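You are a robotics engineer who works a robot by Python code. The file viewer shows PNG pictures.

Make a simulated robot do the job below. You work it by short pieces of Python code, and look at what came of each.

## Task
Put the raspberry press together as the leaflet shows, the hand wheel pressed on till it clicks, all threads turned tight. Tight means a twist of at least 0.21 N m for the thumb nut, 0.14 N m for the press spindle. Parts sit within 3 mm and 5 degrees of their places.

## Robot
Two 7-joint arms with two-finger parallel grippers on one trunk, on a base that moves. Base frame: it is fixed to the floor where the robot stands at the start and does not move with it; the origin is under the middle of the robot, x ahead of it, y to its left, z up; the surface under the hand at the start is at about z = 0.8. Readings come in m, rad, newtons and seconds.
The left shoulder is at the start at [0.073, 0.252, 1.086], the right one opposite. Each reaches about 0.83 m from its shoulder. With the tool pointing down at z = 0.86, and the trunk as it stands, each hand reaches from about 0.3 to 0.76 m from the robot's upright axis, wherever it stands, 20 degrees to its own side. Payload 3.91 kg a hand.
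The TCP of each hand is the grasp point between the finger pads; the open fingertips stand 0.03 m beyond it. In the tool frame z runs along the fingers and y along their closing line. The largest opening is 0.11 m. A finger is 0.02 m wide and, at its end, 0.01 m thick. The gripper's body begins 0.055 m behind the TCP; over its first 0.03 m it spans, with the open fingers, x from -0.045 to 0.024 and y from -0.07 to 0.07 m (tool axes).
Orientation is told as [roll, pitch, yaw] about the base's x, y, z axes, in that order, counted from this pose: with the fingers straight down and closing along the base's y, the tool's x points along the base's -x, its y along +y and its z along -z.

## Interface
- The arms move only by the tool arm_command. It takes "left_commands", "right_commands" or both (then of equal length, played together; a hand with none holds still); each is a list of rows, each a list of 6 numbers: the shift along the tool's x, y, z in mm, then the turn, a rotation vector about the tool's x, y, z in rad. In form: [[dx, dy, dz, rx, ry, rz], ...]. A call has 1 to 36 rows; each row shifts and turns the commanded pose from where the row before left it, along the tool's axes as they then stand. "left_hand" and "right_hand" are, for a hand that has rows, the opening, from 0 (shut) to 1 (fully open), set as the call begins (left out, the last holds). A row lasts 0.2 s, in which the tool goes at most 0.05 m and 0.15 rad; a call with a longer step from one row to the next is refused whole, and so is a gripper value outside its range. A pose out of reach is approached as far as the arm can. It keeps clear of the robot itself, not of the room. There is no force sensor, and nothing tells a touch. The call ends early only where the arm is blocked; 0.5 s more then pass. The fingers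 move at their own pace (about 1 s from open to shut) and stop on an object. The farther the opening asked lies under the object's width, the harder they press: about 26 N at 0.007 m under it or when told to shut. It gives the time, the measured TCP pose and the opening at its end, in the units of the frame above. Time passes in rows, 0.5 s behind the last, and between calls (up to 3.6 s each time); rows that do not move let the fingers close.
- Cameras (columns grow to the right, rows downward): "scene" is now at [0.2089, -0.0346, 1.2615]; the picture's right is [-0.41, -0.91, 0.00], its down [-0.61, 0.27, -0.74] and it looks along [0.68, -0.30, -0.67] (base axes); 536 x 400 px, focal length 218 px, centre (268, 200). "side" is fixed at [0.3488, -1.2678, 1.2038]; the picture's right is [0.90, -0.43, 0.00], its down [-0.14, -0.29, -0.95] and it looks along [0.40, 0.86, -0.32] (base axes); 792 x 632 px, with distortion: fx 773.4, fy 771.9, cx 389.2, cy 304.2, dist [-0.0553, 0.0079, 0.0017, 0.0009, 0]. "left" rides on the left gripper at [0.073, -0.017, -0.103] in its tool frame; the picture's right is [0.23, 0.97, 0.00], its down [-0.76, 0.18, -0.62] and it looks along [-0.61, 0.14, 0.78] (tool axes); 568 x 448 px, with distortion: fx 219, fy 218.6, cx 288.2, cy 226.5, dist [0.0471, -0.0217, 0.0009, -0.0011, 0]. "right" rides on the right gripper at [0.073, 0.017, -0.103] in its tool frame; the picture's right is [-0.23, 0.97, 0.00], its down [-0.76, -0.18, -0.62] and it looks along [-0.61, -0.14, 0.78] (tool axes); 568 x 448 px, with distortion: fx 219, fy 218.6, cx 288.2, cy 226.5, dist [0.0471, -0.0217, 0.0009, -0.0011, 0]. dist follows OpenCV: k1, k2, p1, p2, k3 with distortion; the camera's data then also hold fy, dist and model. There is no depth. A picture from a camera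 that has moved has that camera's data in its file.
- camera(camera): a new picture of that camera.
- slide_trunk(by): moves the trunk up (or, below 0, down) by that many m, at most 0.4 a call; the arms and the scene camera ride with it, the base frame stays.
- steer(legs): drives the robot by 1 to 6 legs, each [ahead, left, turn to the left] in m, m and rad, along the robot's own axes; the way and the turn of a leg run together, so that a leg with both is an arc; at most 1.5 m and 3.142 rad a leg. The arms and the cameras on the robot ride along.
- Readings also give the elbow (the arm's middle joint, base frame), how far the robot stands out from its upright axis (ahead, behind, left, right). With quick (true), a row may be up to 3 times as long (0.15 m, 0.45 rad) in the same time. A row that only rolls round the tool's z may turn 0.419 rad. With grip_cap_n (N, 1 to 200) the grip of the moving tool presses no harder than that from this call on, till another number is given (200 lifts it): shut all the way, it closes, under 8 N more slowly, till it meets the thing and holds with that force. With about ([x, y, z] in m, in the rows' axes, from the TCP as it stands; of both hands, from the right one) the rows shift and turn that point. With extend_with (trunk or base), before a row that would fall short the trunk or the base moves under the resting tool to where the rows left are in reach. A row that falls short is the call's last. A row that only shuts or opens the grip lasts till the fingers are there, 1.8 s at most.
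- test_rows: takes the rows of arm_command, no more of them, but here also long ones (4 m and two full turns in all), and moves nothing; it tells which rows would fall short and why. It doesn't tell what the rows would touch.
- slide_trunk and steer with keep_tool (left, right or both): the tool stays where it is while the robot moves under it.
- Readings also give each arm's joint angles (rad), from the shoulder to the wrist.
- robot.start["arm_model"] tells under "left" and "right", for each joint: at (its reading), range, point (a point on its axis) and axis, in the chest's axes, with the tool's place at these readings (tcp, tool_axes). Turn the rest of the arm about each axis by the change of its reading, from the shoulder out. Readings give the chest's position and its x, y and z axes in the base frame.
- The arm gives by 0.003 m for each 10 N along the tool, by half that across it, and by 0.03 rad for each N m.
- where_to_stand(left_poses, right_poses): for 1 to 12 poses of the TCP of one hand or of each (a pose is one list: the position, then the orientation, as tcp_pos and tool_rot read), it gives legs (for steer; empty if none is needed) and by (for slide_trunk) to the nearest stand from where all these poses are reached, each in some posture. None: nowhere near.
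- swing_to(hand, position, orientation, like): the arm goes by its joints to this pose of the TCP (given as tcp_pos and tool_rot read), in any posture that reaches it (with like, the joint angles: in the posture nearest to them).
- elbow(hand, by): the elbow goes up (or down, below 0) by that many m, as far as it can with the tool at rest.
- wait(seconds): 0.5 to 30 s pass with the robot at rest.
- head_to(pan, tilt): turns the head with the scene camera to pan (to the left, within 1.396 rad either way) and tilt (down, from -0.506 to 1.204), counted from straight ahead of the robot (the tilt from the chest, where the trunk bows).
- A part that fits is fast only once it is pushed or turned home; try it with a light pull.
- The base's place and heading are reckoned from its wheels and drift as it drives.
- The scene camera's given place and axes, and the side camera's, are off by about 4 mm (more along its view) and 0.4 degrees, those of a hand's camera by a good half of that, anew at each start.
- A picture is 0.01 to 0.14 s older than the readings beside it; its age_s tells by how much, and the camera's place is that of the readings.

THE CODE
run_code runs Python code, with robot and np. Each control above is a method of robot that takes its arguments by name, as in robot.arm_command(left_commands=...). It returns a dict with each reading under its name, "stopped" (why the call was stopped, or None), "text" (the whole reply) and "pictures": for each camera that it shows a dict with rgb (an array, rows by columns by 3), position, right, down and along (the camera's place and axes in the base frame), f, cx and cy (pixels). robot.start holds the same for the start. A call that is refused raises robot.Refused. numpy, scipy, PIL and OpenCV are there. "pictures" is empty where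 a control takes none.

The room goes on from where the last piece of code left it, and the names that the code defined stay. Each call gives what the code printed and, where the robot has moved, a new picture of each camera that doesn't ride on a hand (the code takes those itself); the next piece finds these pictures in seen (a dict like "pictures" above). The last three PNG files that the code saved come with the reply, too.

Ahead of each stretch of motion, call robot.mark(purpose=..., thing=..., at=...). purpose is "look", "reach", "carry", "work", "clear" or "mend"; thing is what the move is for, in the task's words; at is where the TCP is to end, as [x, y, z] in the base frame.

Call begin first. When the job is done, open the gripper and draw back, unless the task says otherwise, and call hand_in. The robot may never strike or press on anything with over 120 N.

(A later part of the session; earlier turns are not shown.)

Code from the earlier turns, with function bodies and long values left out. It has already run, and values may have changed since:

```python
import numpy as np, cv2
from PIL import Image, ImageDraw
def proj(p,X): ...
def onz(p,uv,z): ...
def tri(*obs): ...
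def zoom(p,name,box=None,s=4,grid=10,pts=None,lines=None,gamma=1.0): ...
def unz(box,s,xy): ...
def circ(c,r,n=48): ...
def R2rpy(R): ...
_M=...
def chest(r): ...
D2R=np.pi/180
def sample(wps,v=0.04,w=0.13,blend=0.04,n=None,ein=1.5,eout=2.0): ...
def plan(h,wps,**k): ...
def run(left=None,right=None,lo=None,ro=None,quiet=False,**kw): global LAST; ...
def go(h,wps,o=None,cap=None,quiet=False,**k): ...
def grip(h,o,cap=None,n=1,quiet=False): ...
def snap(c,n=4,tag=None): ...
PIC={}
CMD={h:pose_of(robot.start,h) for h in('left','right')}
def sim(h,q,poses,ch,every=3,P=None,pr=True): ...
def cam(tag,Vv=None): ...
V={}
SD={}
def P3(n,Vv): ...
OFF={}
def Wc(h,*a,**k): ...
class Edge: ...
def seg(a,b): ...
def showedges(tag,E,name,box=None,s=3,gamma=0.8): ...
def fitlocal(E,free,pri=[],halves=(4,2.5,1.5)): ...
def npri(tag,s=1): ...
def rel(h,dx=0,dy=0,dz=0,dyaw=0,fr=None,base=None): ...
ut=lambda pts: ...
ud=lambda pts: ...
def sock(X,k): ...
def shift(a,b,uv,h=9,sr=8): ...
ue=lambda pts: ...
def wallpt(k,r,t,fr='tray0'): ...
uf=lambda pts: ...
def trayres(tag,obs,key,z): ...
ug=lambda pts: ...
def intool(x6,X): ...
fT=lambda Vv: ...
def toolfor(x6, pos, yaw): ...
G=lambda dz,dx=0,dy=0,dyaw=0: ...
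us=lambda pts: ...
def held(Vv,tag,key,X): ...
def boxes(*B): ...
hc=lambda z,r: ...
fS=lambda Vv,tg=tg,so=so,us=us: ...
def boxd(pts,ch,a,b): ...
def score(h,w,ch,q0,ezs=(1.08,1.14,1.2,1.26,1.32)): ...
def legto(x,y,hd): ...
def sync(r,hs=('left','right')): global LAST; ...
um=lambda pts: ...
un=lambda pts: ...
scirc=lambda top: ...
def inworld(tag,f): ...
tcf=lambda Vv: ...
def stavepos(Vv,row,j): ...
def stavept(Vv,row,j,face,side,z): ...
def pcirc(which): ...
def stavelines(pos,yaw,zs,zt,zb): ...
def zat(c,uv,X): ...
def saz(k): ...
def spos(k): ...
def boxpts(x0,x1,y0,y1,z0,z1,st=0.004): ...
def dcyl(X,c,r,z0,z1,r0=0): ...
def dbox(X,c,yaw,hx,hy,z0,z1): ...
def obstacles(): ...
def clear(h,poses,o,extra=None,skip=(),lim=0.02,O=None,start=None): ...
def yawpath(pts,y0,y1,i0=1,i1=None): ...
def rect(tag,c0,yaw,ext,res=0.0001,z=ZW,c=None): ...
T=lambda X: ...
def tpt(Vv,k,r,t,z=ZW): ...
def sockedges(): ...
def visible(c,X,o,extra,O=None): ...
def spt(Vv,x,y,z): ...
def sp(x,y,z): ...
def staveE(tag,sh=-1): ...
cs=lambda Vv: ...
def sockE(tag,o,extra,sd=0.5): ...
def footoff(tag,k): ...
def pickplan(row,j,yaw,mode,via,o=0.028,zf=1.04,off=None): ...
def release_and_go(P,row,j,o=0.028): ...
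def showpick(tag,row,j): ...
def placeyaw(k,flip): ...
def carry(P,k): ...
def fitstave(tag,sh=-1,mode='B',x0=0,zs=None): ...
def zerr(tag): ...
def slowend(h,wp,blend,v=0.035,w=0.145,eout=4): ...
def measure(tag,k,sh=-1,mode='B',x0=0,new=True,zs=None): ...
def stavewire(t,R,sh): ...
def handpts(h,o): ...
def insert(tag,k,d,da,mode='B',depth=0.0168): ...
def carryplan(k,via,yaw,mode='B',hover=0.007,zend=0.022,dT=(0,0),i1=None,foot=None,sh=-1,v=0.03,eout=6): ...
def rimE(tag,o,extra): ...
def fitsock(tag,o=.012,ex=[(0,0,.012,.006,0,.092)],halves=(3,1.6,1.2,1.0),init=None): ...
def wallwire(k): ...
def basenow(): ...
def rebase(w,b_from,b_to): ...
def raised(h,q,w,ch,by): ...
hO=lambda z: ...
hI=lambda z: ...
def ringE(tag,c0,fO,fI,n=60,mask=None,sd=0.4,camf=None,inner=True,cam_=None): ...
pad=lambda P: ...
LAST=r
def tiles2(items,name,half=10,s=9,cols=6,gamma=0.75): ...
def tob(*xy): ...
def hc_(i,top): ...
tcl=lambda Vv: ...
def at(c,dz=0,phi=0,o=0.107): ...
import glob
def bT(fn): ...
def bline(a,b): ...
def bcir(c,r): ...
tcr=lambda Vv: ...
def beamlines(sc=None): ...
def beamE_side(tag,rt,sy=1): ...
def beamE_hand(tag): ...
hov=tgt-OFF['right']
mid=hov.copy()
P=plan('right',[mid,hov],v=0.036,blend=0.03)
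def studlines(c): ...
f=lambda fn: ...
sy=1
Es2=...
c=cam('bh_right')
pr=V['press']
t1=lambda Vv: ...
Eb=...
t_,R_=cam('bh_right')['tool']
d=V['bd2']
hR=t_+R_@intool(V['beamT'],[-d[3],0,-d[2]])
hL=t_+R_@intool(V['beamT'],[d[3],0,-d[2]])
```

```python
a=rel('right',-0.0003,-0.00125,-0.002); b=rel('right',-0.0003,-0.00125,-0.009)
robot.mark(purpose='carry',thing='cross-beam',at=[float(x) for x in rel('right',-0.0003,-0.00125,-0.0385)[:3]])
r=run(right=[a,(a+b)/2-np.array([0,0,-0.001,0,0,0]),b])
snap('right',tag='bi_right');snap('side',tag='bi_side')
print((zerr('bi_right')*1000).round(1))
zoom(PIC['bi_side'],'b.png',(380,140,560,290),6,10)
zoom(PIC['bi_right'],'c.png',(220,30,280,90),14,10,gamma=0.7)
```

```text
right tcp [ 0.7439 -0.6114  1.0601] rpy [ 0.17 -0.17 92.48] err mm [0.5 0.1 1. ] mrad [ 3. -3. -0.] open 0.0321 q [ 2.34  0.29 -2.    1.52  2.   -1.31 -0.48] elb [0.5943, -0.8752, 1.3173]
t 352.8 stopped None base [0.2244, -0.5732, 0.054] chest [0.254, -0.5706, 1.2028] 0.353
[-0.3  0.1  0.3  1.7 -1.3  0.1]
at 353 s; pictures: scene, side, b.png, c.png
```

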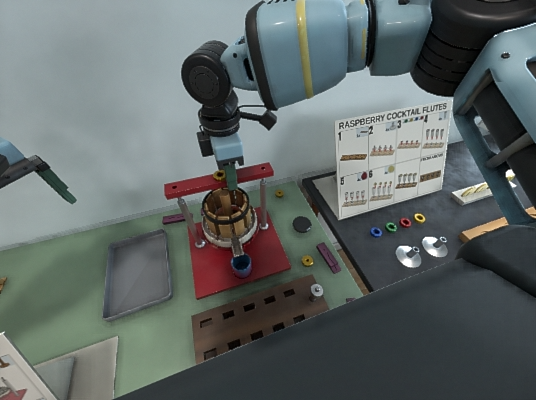

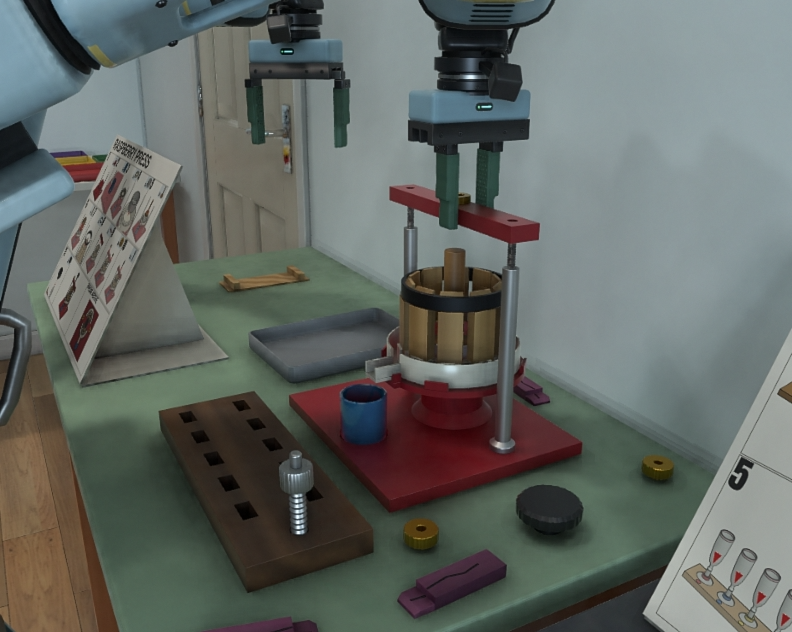

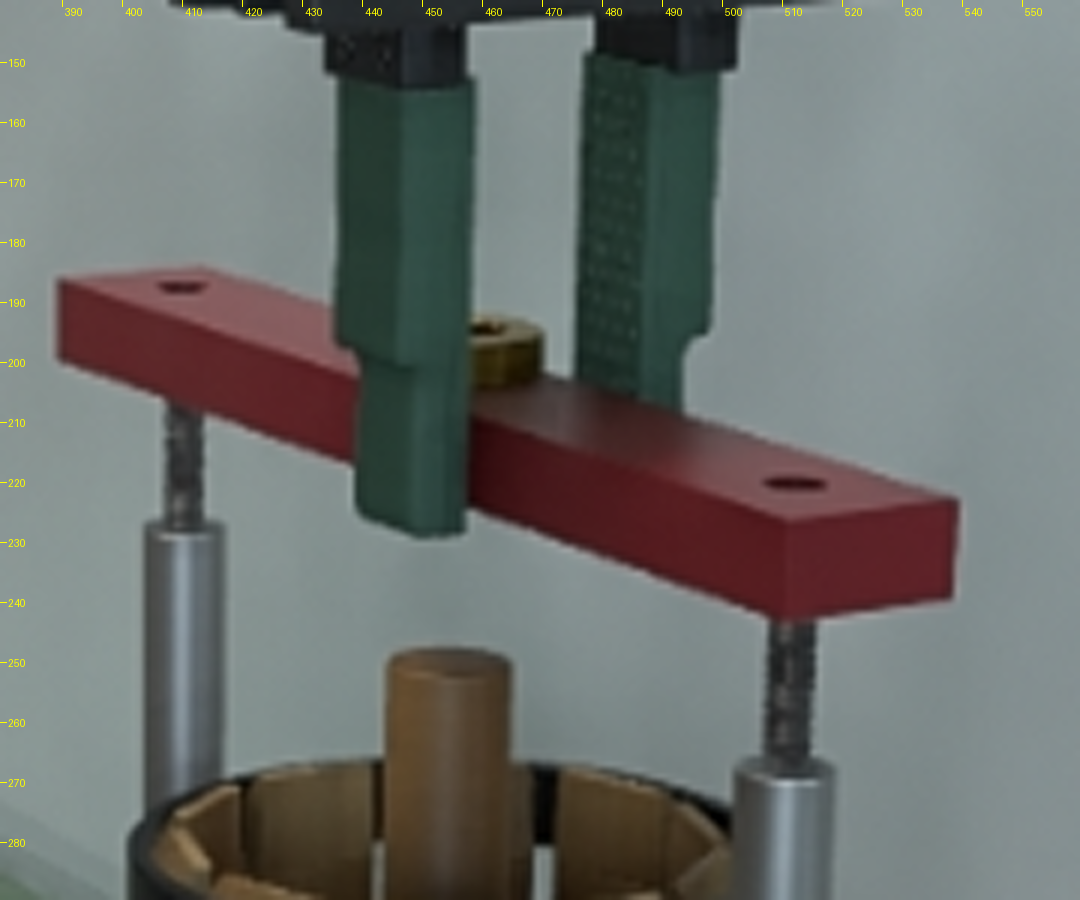

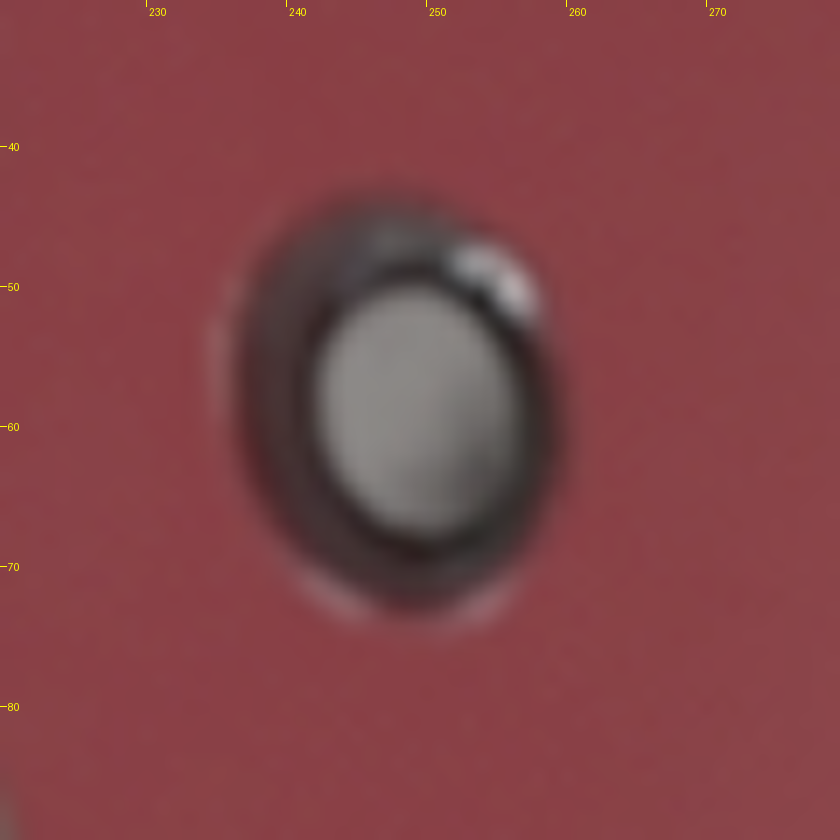

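```python
r=go('right',[rel('right',0.0002,0,-0.0305)],v=0.012)
snap('right',tag='bj_right');snap('side',tag='bj_side')
print((zerr('bj_right')*1000).round(1))
zoom(PIC['bj_side'],'b.png',(380,160,560,310),6,10)
zoom(PIC['bj_right'],'c.png',(170,0,370,280),4,10,gamma=0.7)
```

```text
right tcp [ 0.7441 -0.611   1.0303] rpy [ 0.17 -0.06 92.59] err mm [0.5 0.5 1.7] mrad [ 3. -1.  2.] open 0.0321 q [ 2.29  0.29 -2.02  1.53  1.96 -1.27 -0.46] elb [0.5956, -0.872, 1.3023]
t 354.2 stopped None base [0.2243, -0.5732, 0.054] chest [0.2533, -0.5706, 1.2029] 0.352
[ 0.5 -0.   0.8  1.4  0.3  1.4]
at 354 s; pictures: scene, side, b.png, c.png
```

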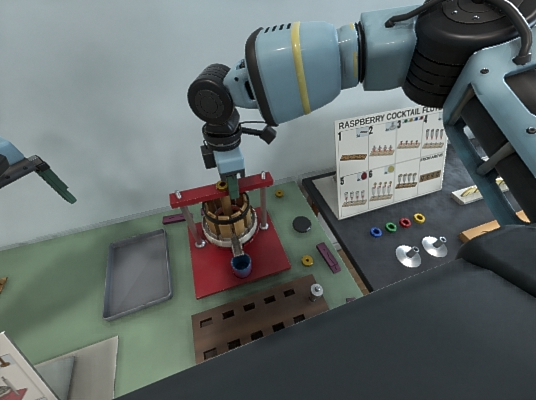

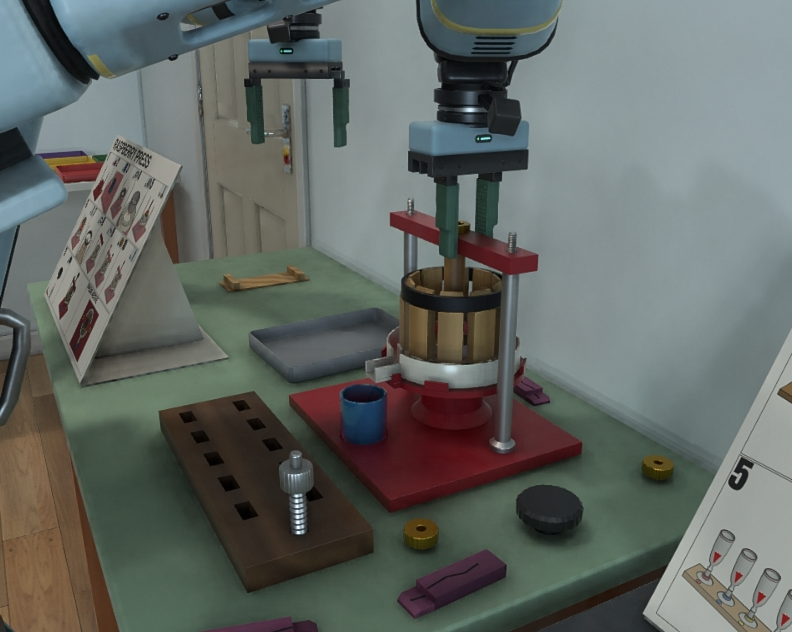

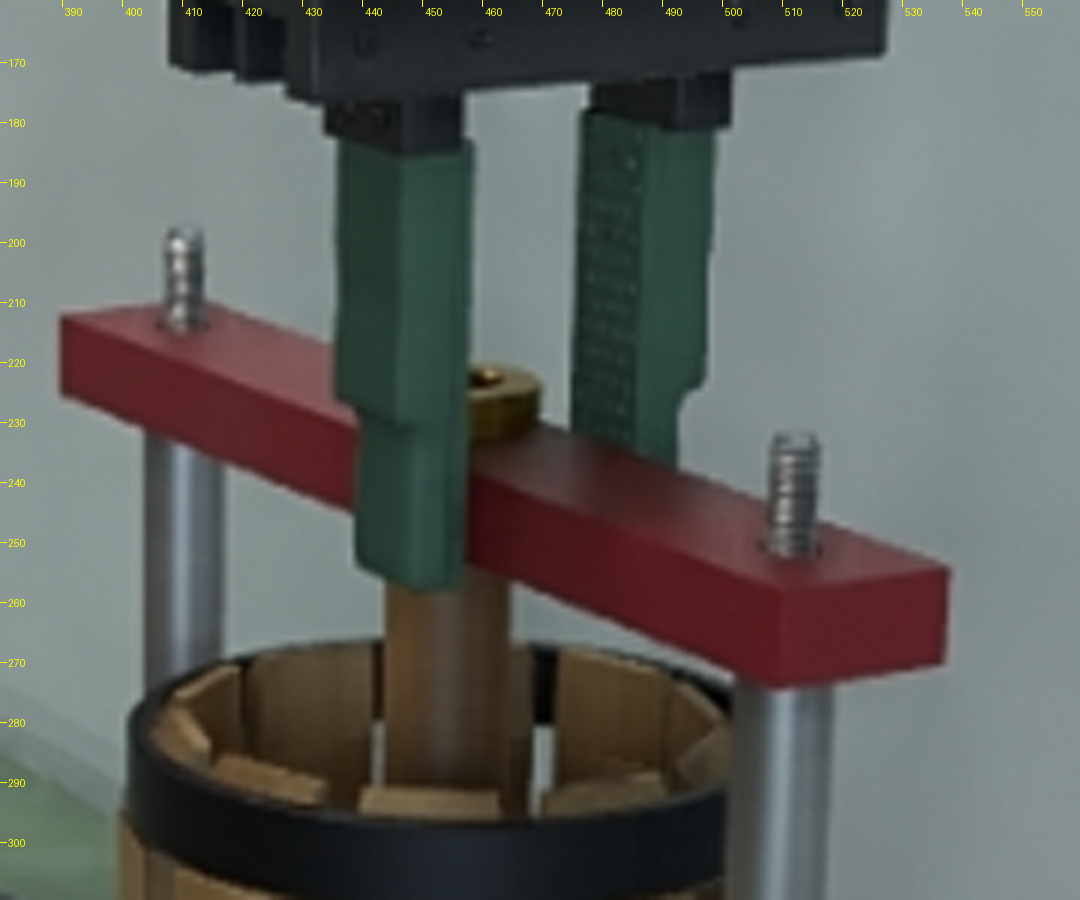

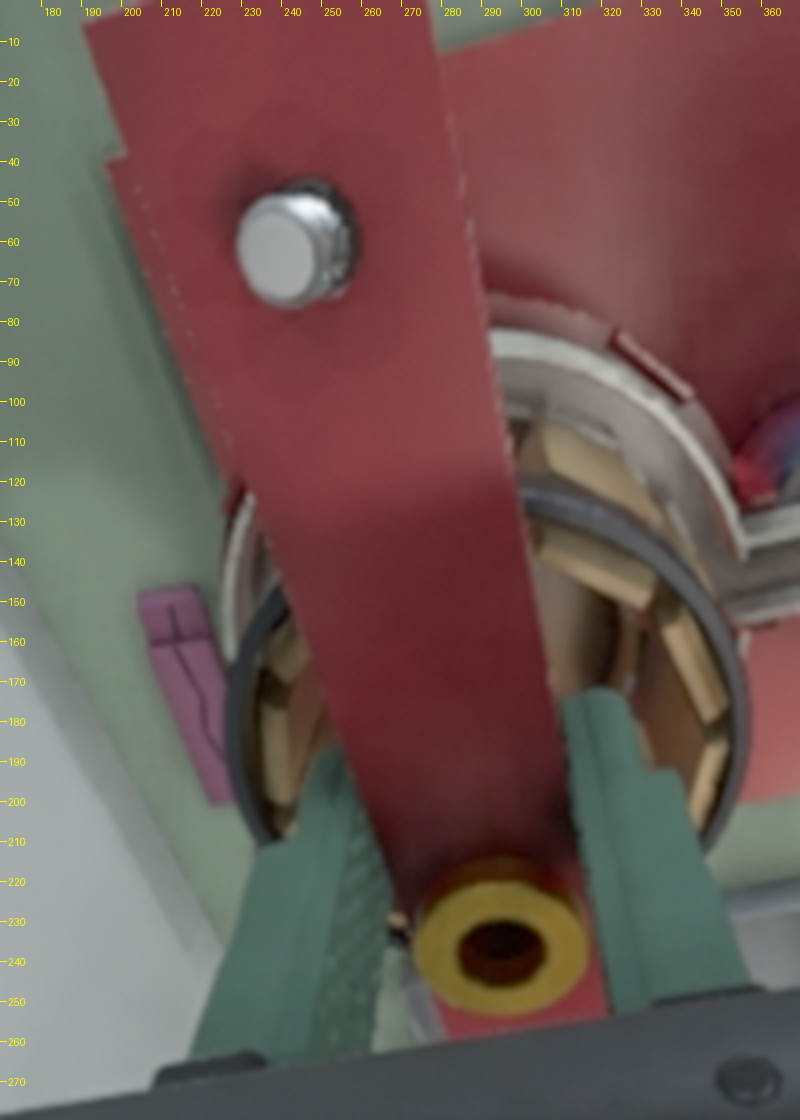

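```python
p=snap('side',n=10,tag='bk_side')
zoom(p,'a.png',(260,435,450,565),6,10,gamma=0.7)
zoom(p,'b.png',(500,435,690,545),6,10,gamma=0.7)
print(list(PIC.keys()))
print(LAST['text'])
```

```text
['s0_scene', 's0_side', 's0_left', 's0_right', 'a_left', 'a_right', 'a_side', 'cup_grip', 'cup_grip_side', 'cup_up', 'l_up', 's1_left', 's1_right', 's1_scene', 's1_side', 'b_left', 'b_right', 'b_side', 'c_left', 'c_right', 'c_side', 'd_left', 'd_right', 'd_side', 'd_scene', 'e_right0', 'e_right', 'e_side', 'f_right', 'f_side', 'g_right0', 'g_right', 'g_side', 'g_scene', 'h_right', 'h_side', 'i_right', 'i_side', 'j_right', 'j_side', 'k_right', 'k_side', 'k_scene', 's2_left', 's2_right', 's2_scene', 's2_side', 'm_right', 'm_side', 'm_scene', 'n_right', 'o_right', 'p_right', 'p_side', 'q_right', 'q_side', 'r_right', 'r_side', 't_right', 't_side', 'u_right', 'u_side', 'v_left', 'v_right', 'v_side', 'v_scene', 'w_side', 'w_right', 'x_right0', 'x_right', 'x_side', 'y_right', 'y_side', 'z_right', 'z_side', 'z2_right', 'z2_side', 'b1_r0', 'b1_side', 'k3_r', 'k3_r2', 'k3_r3', 'f0_r0', 'f0_side', 'f0_side2', 'f0_r1', 'k2_r', 'k2_side', 'k2_r2', 'k2_r3', 'k2_side3', 'b2_r0', 'b2_side', 'k5_r', 'k5_r2', 'k5_r3', 'b3_r0', 'b3_side', 'k6_r', 'k6_r2', 'k6_r3', 'b4_r0', 'b4_side', 'k7_r', 'k7_r2', 'k7_r3', 'f4_r0', 'f4_side', 'k8_r', 'k8_r2', 'k8_r3', 'f3_r0', 'f3_side', 'k9_r', 'k9_r2', 'k9_r3', 'f2_r0', 'k0_r', 'k0_side', 'k0_r2', 'k0_r3', 'f1_r0', 'f1_side', 'k1_r', 'k1_side', 'k1_r2', 'k1_r3', 'k1_side3', 'st_side', 'st_right', 'st_scene', 's3_left', 's3_right', 's3_scene', 's3_side', 'h_left0', 'h_side0', 'h_left1', 'h_left2', 'h_side2', 'bm_r0', 'bm_side0', 'bm_r1', 'bm_side1', 's4_left', 's4_right', 's4_scene', 's4_side', 'hp_left', 'hp_right', 'hp_side', 'hq_left', 'hq_side', 'hr_left',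 'hr_side', 'hs_left', 'hs_side', 'ht_left', 'ht_side', 'ht_right', 'ht_scene', 'hu_left', 'hu_side', 'hv_left', 'hv_side', 'hw_left', 'hw_side', 'hx_left', 'hx_side', 'bq_right', 'bq_side', 'bq_scene', 'bh_right', 'bh_side', 'bh_scene', 'bi_right', 'bi_side', 'bj_right', 'bj_side', 'bk_side']
clock: 354.2
left_tcp_pos: [0.6787, -0.2903, 1.1093]
left_tool_rot: [0.001, -0.003, 0.788]
left_opening: 0.1076
left_joint angles: [2.168, 0.88, -1.574, 1.843, -1.372, 1.707, -1.435]
left_elbow: [0.4729, -0.0667, 1.2553]
right_tcp_pos: [0.7441, -0.611, 1.0303]
right_tool_rot: [0.003, -0.001, 1.616]
right_opening: 0.0321
right_joint angles: [2.292, 0.29, -2.019, 1.529, 1.958, -1.271, -0.461]
right_elbow: [0.5956, -0.872, 1.3023]
right joints allow a turn about the tool's z of: [3.665, -2.618]
trunk travel left (down, up): [-0.452, 0.062]
robot x, y, heading: [0.2243, -0.5732, 0.054]
stands out: [0.571, 0.28, 0.556, 0.396]
chest position: [0.2533, -0.5706, 1.2029]
chest axes: [[0.9372, 0.0531, -0.3446], [-0.0566, 0.9984, 0.0], [0.3441, 0.0195, 0.9387]]
head pan, tilt: [-0.351, 0.85]
at 354 s; pictures: a.png, b.png
```

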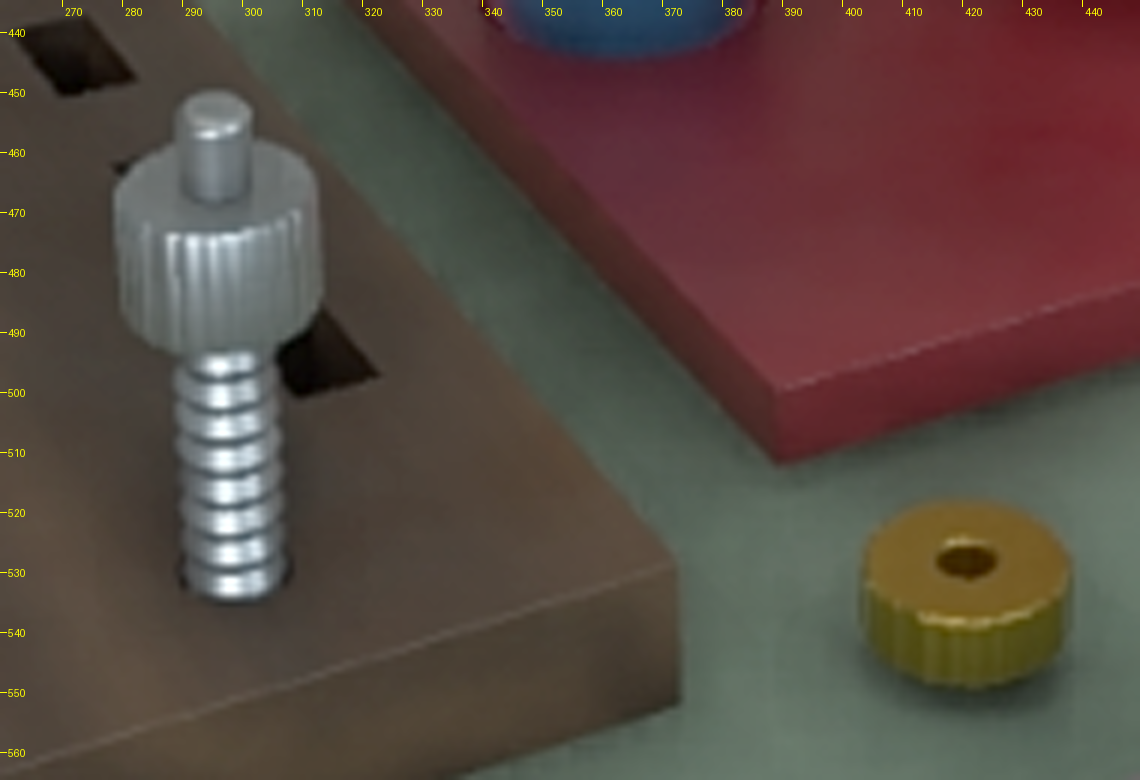

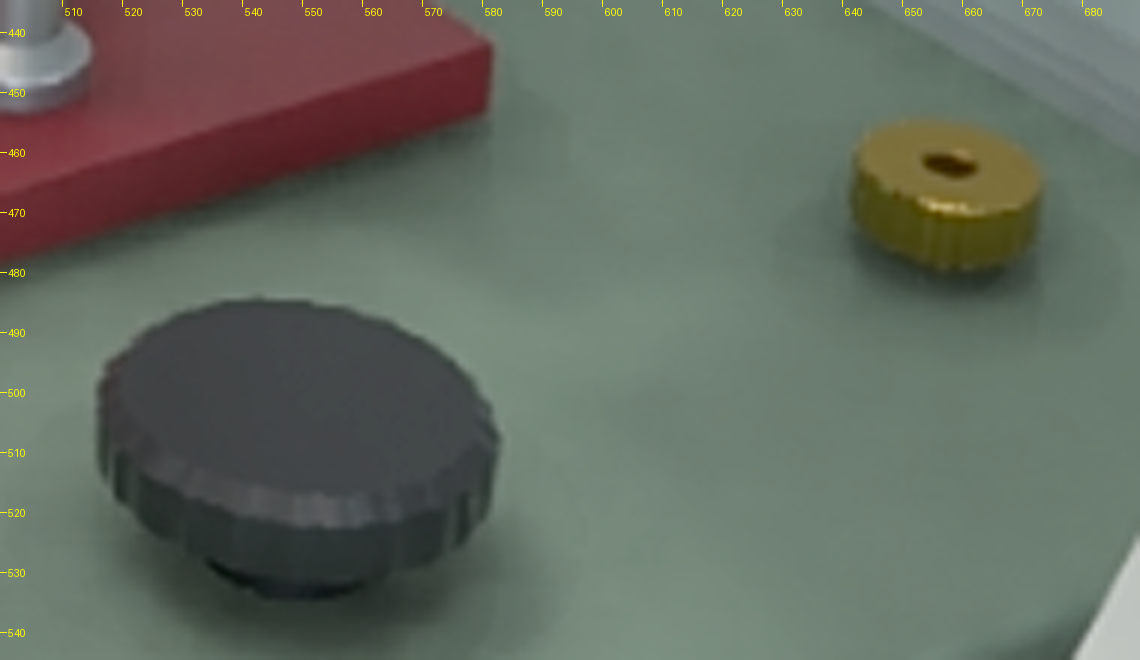

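```python
ims=[Image.fromarray(PIC[t]['rgb']).resize((500,380)) for t in ['s0_scene','s0_left','s0_right','a_left','a_right','s1_scene']]
I=Image.new('RGB',(1500,760))
for i,m in enumerate(ims): I.paste(m,((i%3)*500,(i//3)*380))
I.save('a.png')
print(sorted(glob.glob('*.png')))
```

```text
['a.png', 'b.png', 'c.png', 'l.png', 'r.png', 's.png']
at 354 s; pictures: a.png
```

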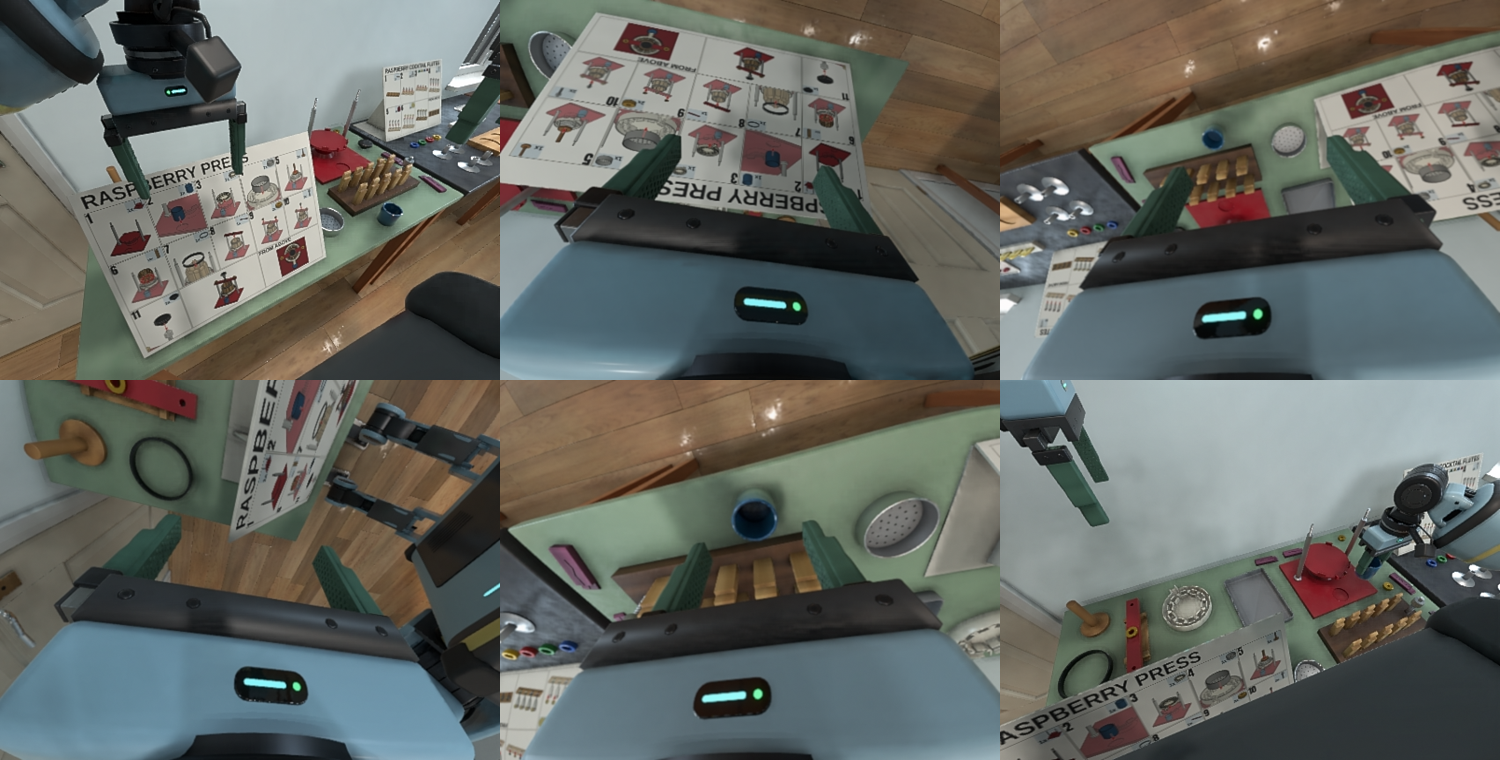

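```python
I=zoom(PIC['s0_left'],None,(60,10,410,140),4,0).rotate(180); I.save('a.png')
# nut fits in the side picture
c=cam('bk_side')
for n,box,xy in(('nut1',(260,435),(966,561)),('nut2',(500,435),(949,163))):
    uv=unz(box,6,xy); print(n,[onz(c,uv,z).round(4) for z in(0.8107,0.812,0.813)])
X=onz(c,unz((260,435),6,(966,561)),0.8117)
L=[proj(c,circ(X,0.0155)),proj(c,circ(X-[0,0,0.013],0.0155)),proj(c,circ(X,0.0045))]
zoom(PIC['bk_side'],'b.png',(395,505,450,560),14,10,gamma=0.7,lines=L)
zoom(PIC['bk_side'],'c.png',(480,300,792,560),3,20,gamma=0.7)
```

```text
nut1 [array([ 0.6123, -0.7739,  0.8107]), array([ 0.6114, -0.7756,  0.812 ]), array([ 0.6108, -0.7769,  0.813 ])]
nut2 [array([ 0.8732, -0.7782,  0.8107]), array([ 0.8714, -0.7798,  0.812 ]), array([ 0.8701, -0.7811,  0.813 ])]
at 354 s; pictures: a.png, b.png, c.png
```

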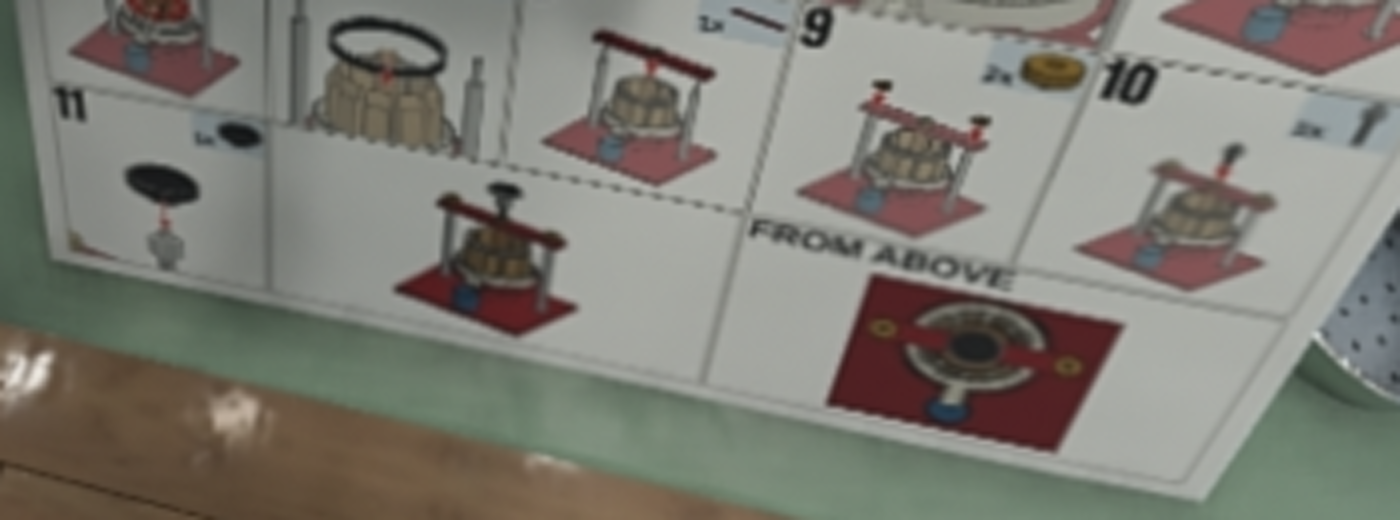

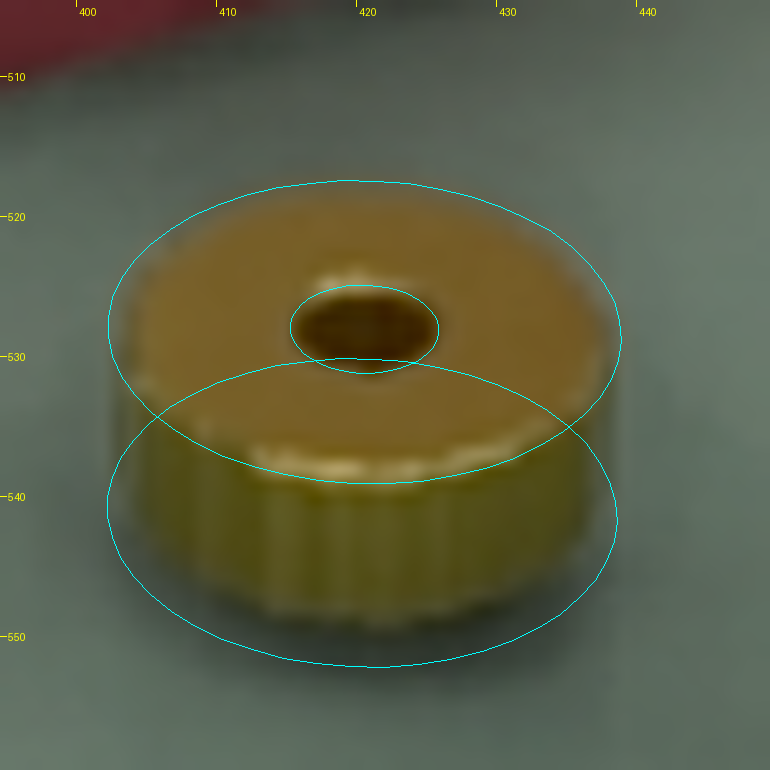

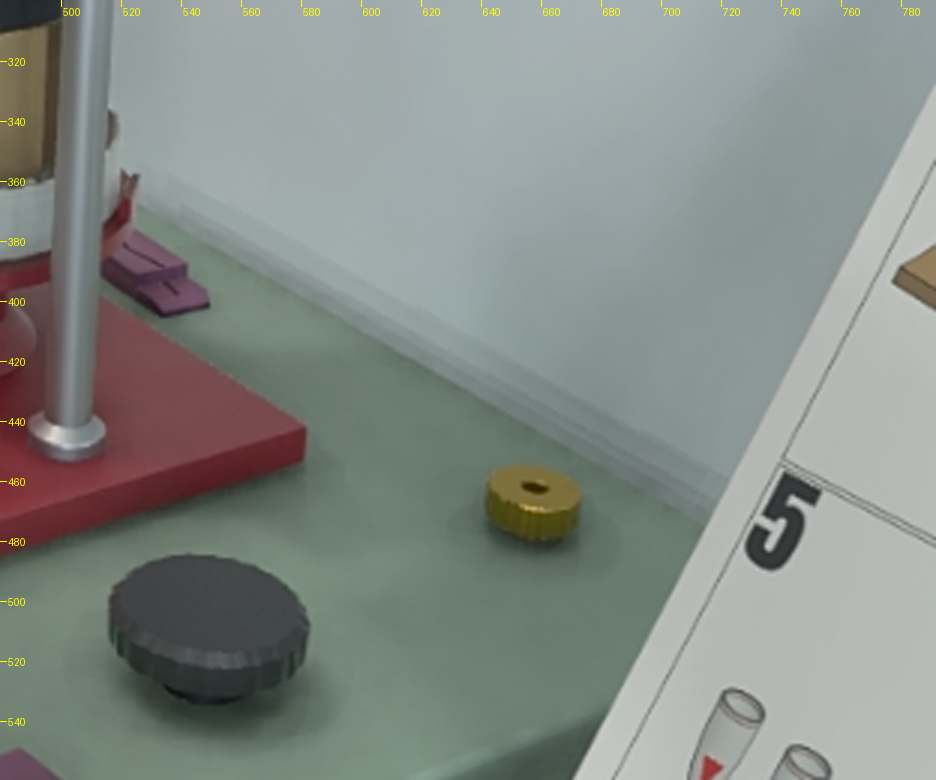

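```python
c=cam('bk_side')
for xy in[(135,205),(420,365),(700,520)]: print('table back',onz(c,unz((480,300),3,xy),0.7987).round(4))
for uv in[(487,550),(506,565),(432,600),(415,592),(398,600),(412,612)]: print('purple',onz(c,uv,0.808).round(4))
print({k:1 for k in obstacles()}); print({k:len(v) for k,v in handpts('right',0.05).items()})
for n in['rackBR','baseFR','baseBR']: print(n,P3(n,V))
OFF['right'][:3]=[0.0015,-0.0042,0.0003]
hovn=Wc('right',0.6118,-0.7748,0.865,165)
up=rel('right',0,0,0.05)
w2=Wc('right',0.625,-0.755,1.03,140)
w3=hovn.copy(); w3[2]+=0.06
P=plan('right',[up,w2,w3,hovn],v=0.042,blend=[0.025,0.07,0.04])
print(len(P)); q=sim('right',LAST['right_joint angles'],P,chest(LAST),every=2)
clear('right',P,0.05,lim=0.03)
P2=sample([hovn,Wc('right',0.6118,-0.7748,0.8305,165),Wc('right',0.6118,-0.7748,0.95,175),Wc('right',0.66,-0.76,1.1,205),Wc('right',0.7481,-0.6898,1.1,225),Wc('right',0.7481,-0.6898,1.07,225)])
q=sim('right',q,P2,chest(LAST),every=2)
P3_=sample([P2[-1],Wc('right',0.7481,-0.6898,1.06,-100)],w=0.4)
q=sim('right',q,P3_,chest(LAST),every=3)
print(_M['right']['lo'],_M['right']['hi'])
```

```text
table back [ 0.9052 -0.5051  0.7987]
table back [ 0.9147 -0.6767  0.7987]
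table back [ 0.923  -0.8041  0.7987]
purple [ 0.649 -0.821  0.808]
purple [ 0.6523 -0.8441  0.808 ]
purple [ 0.5799 -0.8548  0.808 ]
purple [ 0.5725 -0.8414  0.808 ]
purple [ 0.557  -0.8439  0.808 ]
purple [ 0.5606 -0.8599  0.808 ]
{'postL': 1, 'postR': 1, 'stem': 1, 'sieve': 1, 'tray': 1, 'spout': 1, 'cup': 1, 'rack': 1, 'spindle': 1, 's0': 1, 's1': 1, 's2': 1, 's3': 1, 's4': 1, 's5': 1, 's6': 1, 's7': 1, 's8': 1, 's9': 1}
{'tips': 320, 'fing': 740, 'body': 2148, 'cam': 418}
rackBR [ 0.5688 -0.7709  0.8206]
baseFR [ 0.6053 -0.7265  0.8128]
baseBR [ 0.8293 -0.7157  0.8128]
14
  1 [ 0.737 -0.619  1.073] 95 q [ 2.36  0.32 -1.98  1.56  2.   -1.34 -0.51] elb [ 0.589 -0.884  1.322] err 0.0 clear 0.428
  3 [ 0.7   -0.662  1.061] 109 q [ 2.38  0.48 -1.99  1.79  1.93 -1.31 -0.68] elb [ 0.575 -0.935  1.32 ] err 0.0 clear 0.439
  5 [ 0.664 -0.704  1.046] 124 q [ 2.39  0.64 -2.01  2.    1.86 -1.29 -0.87] elb [ 0.555 -0.982  1.312] err 0.0 clear 0.455
  7 [ 0.634 -0.739  1.022] 138 q [ 2.38  0.77 -2.05  2.15  1.77 -1.27 -1.07] elb [ 0.536 -1.02   1.296] err 0.0 clear 0.471
  9 [ 0.617 -0.761  0.977] 152 q [ 2.3   0.84 -2.11  2.23  1.62 -1.22 -1.29] elb [ 0.529 -1.038  1.272] err 0.0 clear 0.475
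  11 [ 0.611 -0.77   0.905] 164 q [ 2.16  0.83 -2.21  2.2   1.43 -1.11 -1.45] elb [ 0.54  -1.035  1.236] err 0.0 clear 0.473
  13 [ 0.61  -0.771  0.865] 165 q [ 2.07  0.79 -2.24  2.15  1.33 -1.05 -1.43] elb [ 0.549 -1.027  1.215] err 0.0 clear 0.472
  min clear 0.413 max err 0.0
  clearances mm(row): tips-stem 17(0), tips-postR 22(4), fing-postR 25(4)
  1 [ 0.61  -0.771  0.88 ] 169 q [ 2.11  0.8  -2.24  2.17  1.37 -1.06 -1.51] elb [ 0.546 -1.03   1.224] err 0.0 clear 0.472
  3 [ 0.615 -0.769  0.959] 177 q [ 2.29  0.85 -2.17  2.23  1.58 -1.18 -1.73] elb [ 0.528 -1.041  1.266] err 0.0 clear 0.479
  5 [ 0.637 -0.762  1.034] 192 q [ 2.42  0.84 -2.07  2.15  1.79 -1.3  -2.08] elb [ 0.519 -1.037  1.299] err 0.0 clear 0.496
  7 [ 0.669 -0.747  1.094] 206 q [ 2.47  0.76 -1.97  1.99  1.93 -1.42 -2.42] elb [ 0.526 -1.018  1.321] err 0.0 clear 0.513
  9 [ 0.729 -0.7    1.098] 221 q [ 2.38  0.56 -1.92  1.7   1.94 -1.44 -2.75] elb [ 0.565 -0.96   1.317] err 0.0 clear 0.497
  11 [ 0.747 -0.686  1.07 ] 225 q [ 2.29  0.51 -1.9   1.62  1.89 -1.42 -2.83] elb [ 0.581 -0.943  1.297] err 0.0 clear 0.482
  min clear 0.472 max err 0.0
  2 [ 0.747 -0.686  1.068] 173 q [ 2.35  0.49 -1.99  1.63  1.94 -1.36 -1.95] elb [ 0.577 -0.938  1.311] err 0.0 clear 0.481
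  5 [ 0.747 -0.686  1.066] 105 q [ 2.43  0.45 -2.12  1.63  2.03 -1.27 -0.8 ] elb [ 0.571 -0.927  1.335] err 0.0 clear 0.48
  8 [ 0.747 -0.686  1.064] 37 q [ 2.53  0.38 -2.28  1.63  2.16 -1.16  0.33] elb [ 0.563 -0.909  1.362] err 0.0 clear 0.48
  11 [ 0.747 -0.686  1.062] -32 q [ 2.6   0.32 -2.39  1.63  2.27 -1.08  1.47] elb [ 0.556 -0.892  1.38 ] err 0.0 clear 0.479
  14 [ 0.747 -0.686  1.06 ] -95 q [ 2.62  0.29 -2.44  1.63  2.32 -1.04  2.53] elb [ 0.553 -0.883  1.387] err 0.0 clear 0.478
  15 [ 0.747 -0.686  1.06 ] -100 q [ 2.61  0.31 -2.42  1.63  2.29 -1.06  2.65] elb [ 0.555 -0.888  1.383] err 0.0 clear 0.478
  min clear 0.478 max err 0.0
[-1.1519 -0.4014 -2.5656  0.0349 -2.8623 -2.0071 -3.002 ] [2.9671 2.5656 2.5656 2.5133 2.8623 2.0071 3.002 ]
at 354 s; pictures: none, as the robot has not moved
```

```python
print(CMD['right'], LAST['clock'])
P=plan('right',[up,w2,w3,hovn],v=0.042,blend=[0.025,0.07,0.04])
robot.mark(purpose='clear',thing='cross-beam',at=[float(x) for x in up[:3]])
grip('right',0.05,quiet=True)
print(LAST['right_opening'])
robot.mark(purpose='reach',thing='thumb nut',at=[float(x) for x in hovn[:3]])
r=run(right=P)
snap('right',tag='n1_r0');snap('side',tag='n1_s0')
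zoom(PIC['n1_r0'],'a.png',(170,60,400,280),4,10)
zoom(PIC['n1_s0'],'b.png',(330,400,520,600),5,10)
```

```text
[ 0.7436 -0.6115  1.0286  0.0002 -0.0001  1.6144] 354.2
0.0499
right tcp [ 0.6088 -0.7714  0.8671] rpy [  0.    -0.06 164.9 ] err mm [-1.5 -0.8  2.4] mrad [-0. -1.  4.] open 0.0499 q [ 2.06  0.82 -2.2   2.17  1.33 -1.08 -1.44] elb [0.5426, -1.0346, 1.2048]
t 358.3 stopped None base [0.2243, -0.5732, 0.054] chest [0.2539, -0.5705, 1.1992] 0.358
at 358 s; pictures: scene, side, a.png, b.png
```

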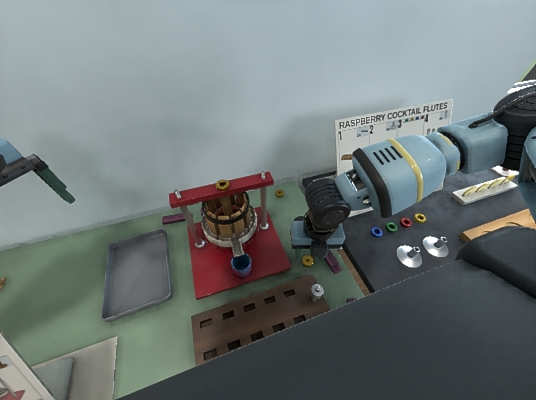

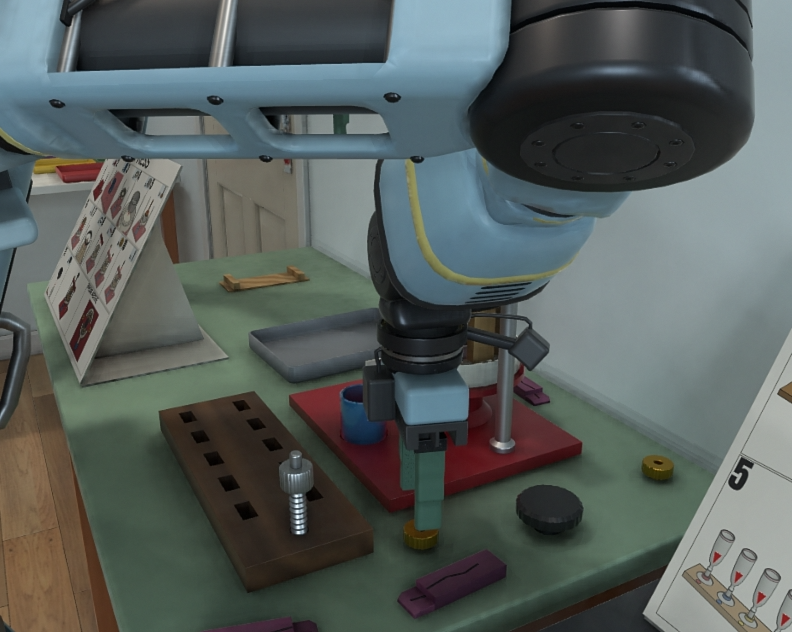

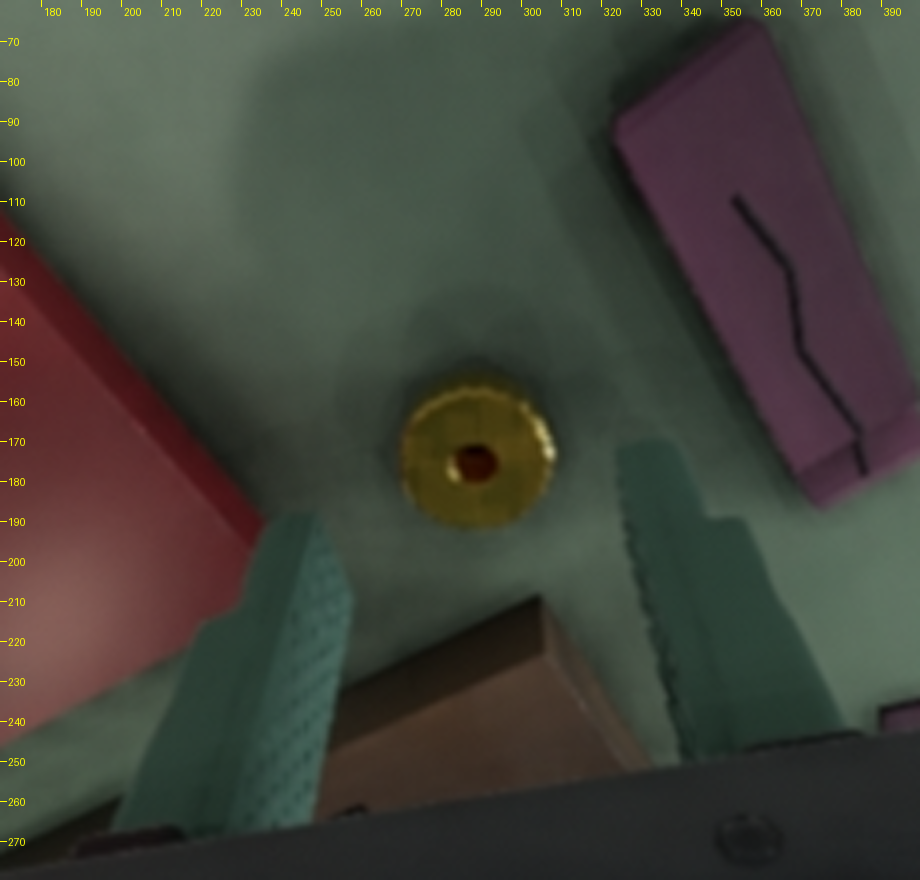

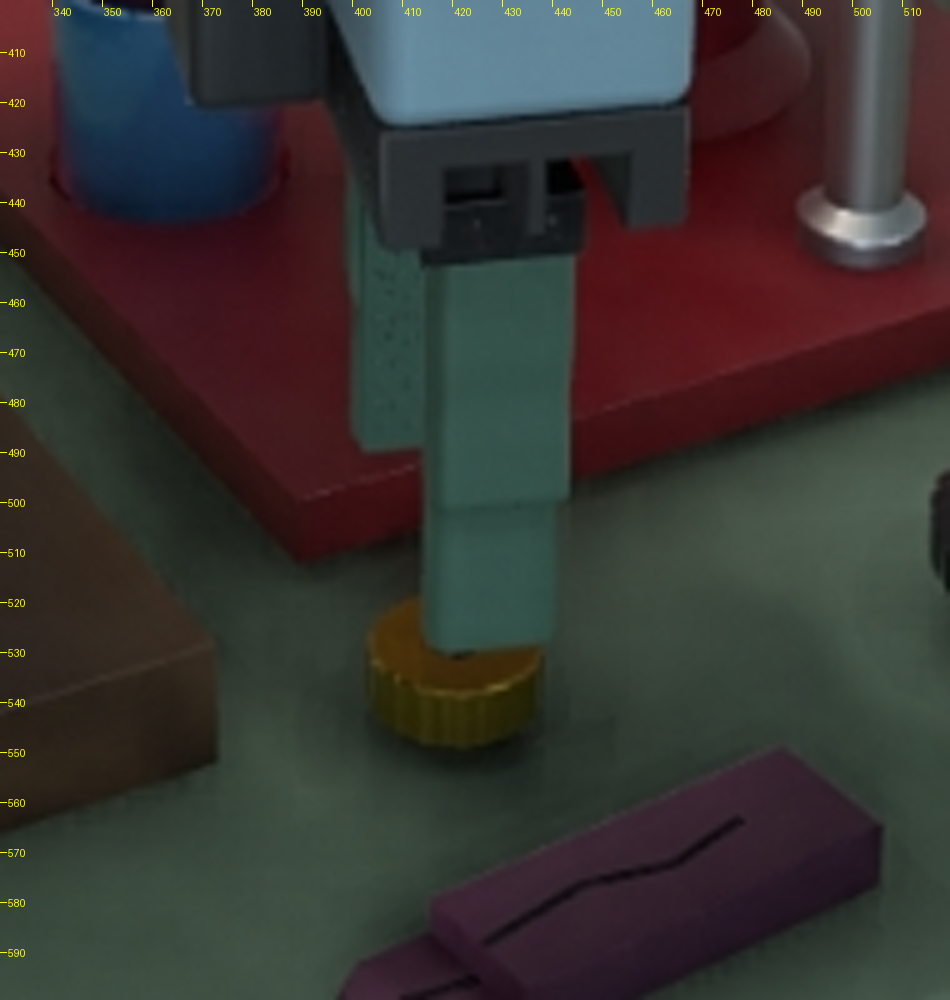

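```python
V['n_n1_r0']=np.zeros(6)
c=cam('n1_r0'); uvh=unz((170,60),4,(476,460.5)); uvs=unz((260,435),6,(966,561))
print(tri((c,uvh),(cam('bk_side'),uvs)))
print('rack corner',proj(c,P3('rackBR',V)),unz((170,60),4,(545,655)))
print('tool',c['tool'][0],R2rpy(c['tool'][1])/D2R,(zerr('n1_r0')*1000).round(1))
X=tri((c,uvh),(cam('bk_side'),uvs))[0]
print('nut in tool',c['tool'][1].T@(X-c['tool'][0]))
for z in(0.8097,0.8107,0.8117): print(z,c['tool'][1].T@(onz(c,uvh,z)-c['tool'][0]))
zoom(PIC['n1_r0'],'a.png',(255,140,325,210),12,10,gamma=0.6,lines=[proj(c,circ(X,0.015)),proj(c,circ(X-[0,0,0.012],0.015)),proj(c,circ(X,0.0045))])
def fingerlines(c,t,R,o):
    L=[]
    for s in(-1,1):
        L.append(proj(c,t+np.array([[-.01,s*o/2,.03],[.01,s*o/2,.03],[.01,s*(o/2+.01),.03],[-.01,s*(o/2+.01),.03],[-.01,s*o/2,.03]])@R.T))
    return L
zoom(PIC['n1_s0'],'b.png',(380,470,470,560),10,10,gamma=0.7,lines=fingerlines(cam('n1_s0'),*c['tool'],0.05))
```

```text
(array([ 0.6111, -0.7769,  0.8127]), [array([-0.1,  0.4]), array([0.3, 0.1])])
rack corner [305.2726 222.6574] [305.875 223.375]
tool [ 0.6093 -0.7759  0.8655] [  0.0057  -0.0529 165.1888] [-1.5 -0.6  0.8 -0.1 -0.8  3.5]
nut in tool [0.002  0.0005 0.0528]
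0.8097 [0.0009 0.0004 0.0558]
0.8107 [0.0014 0.0005 0.0548]
0.8117 [0.0019 0.0006 0.0538]
at 358 s; pictures: a.png, b.png
```

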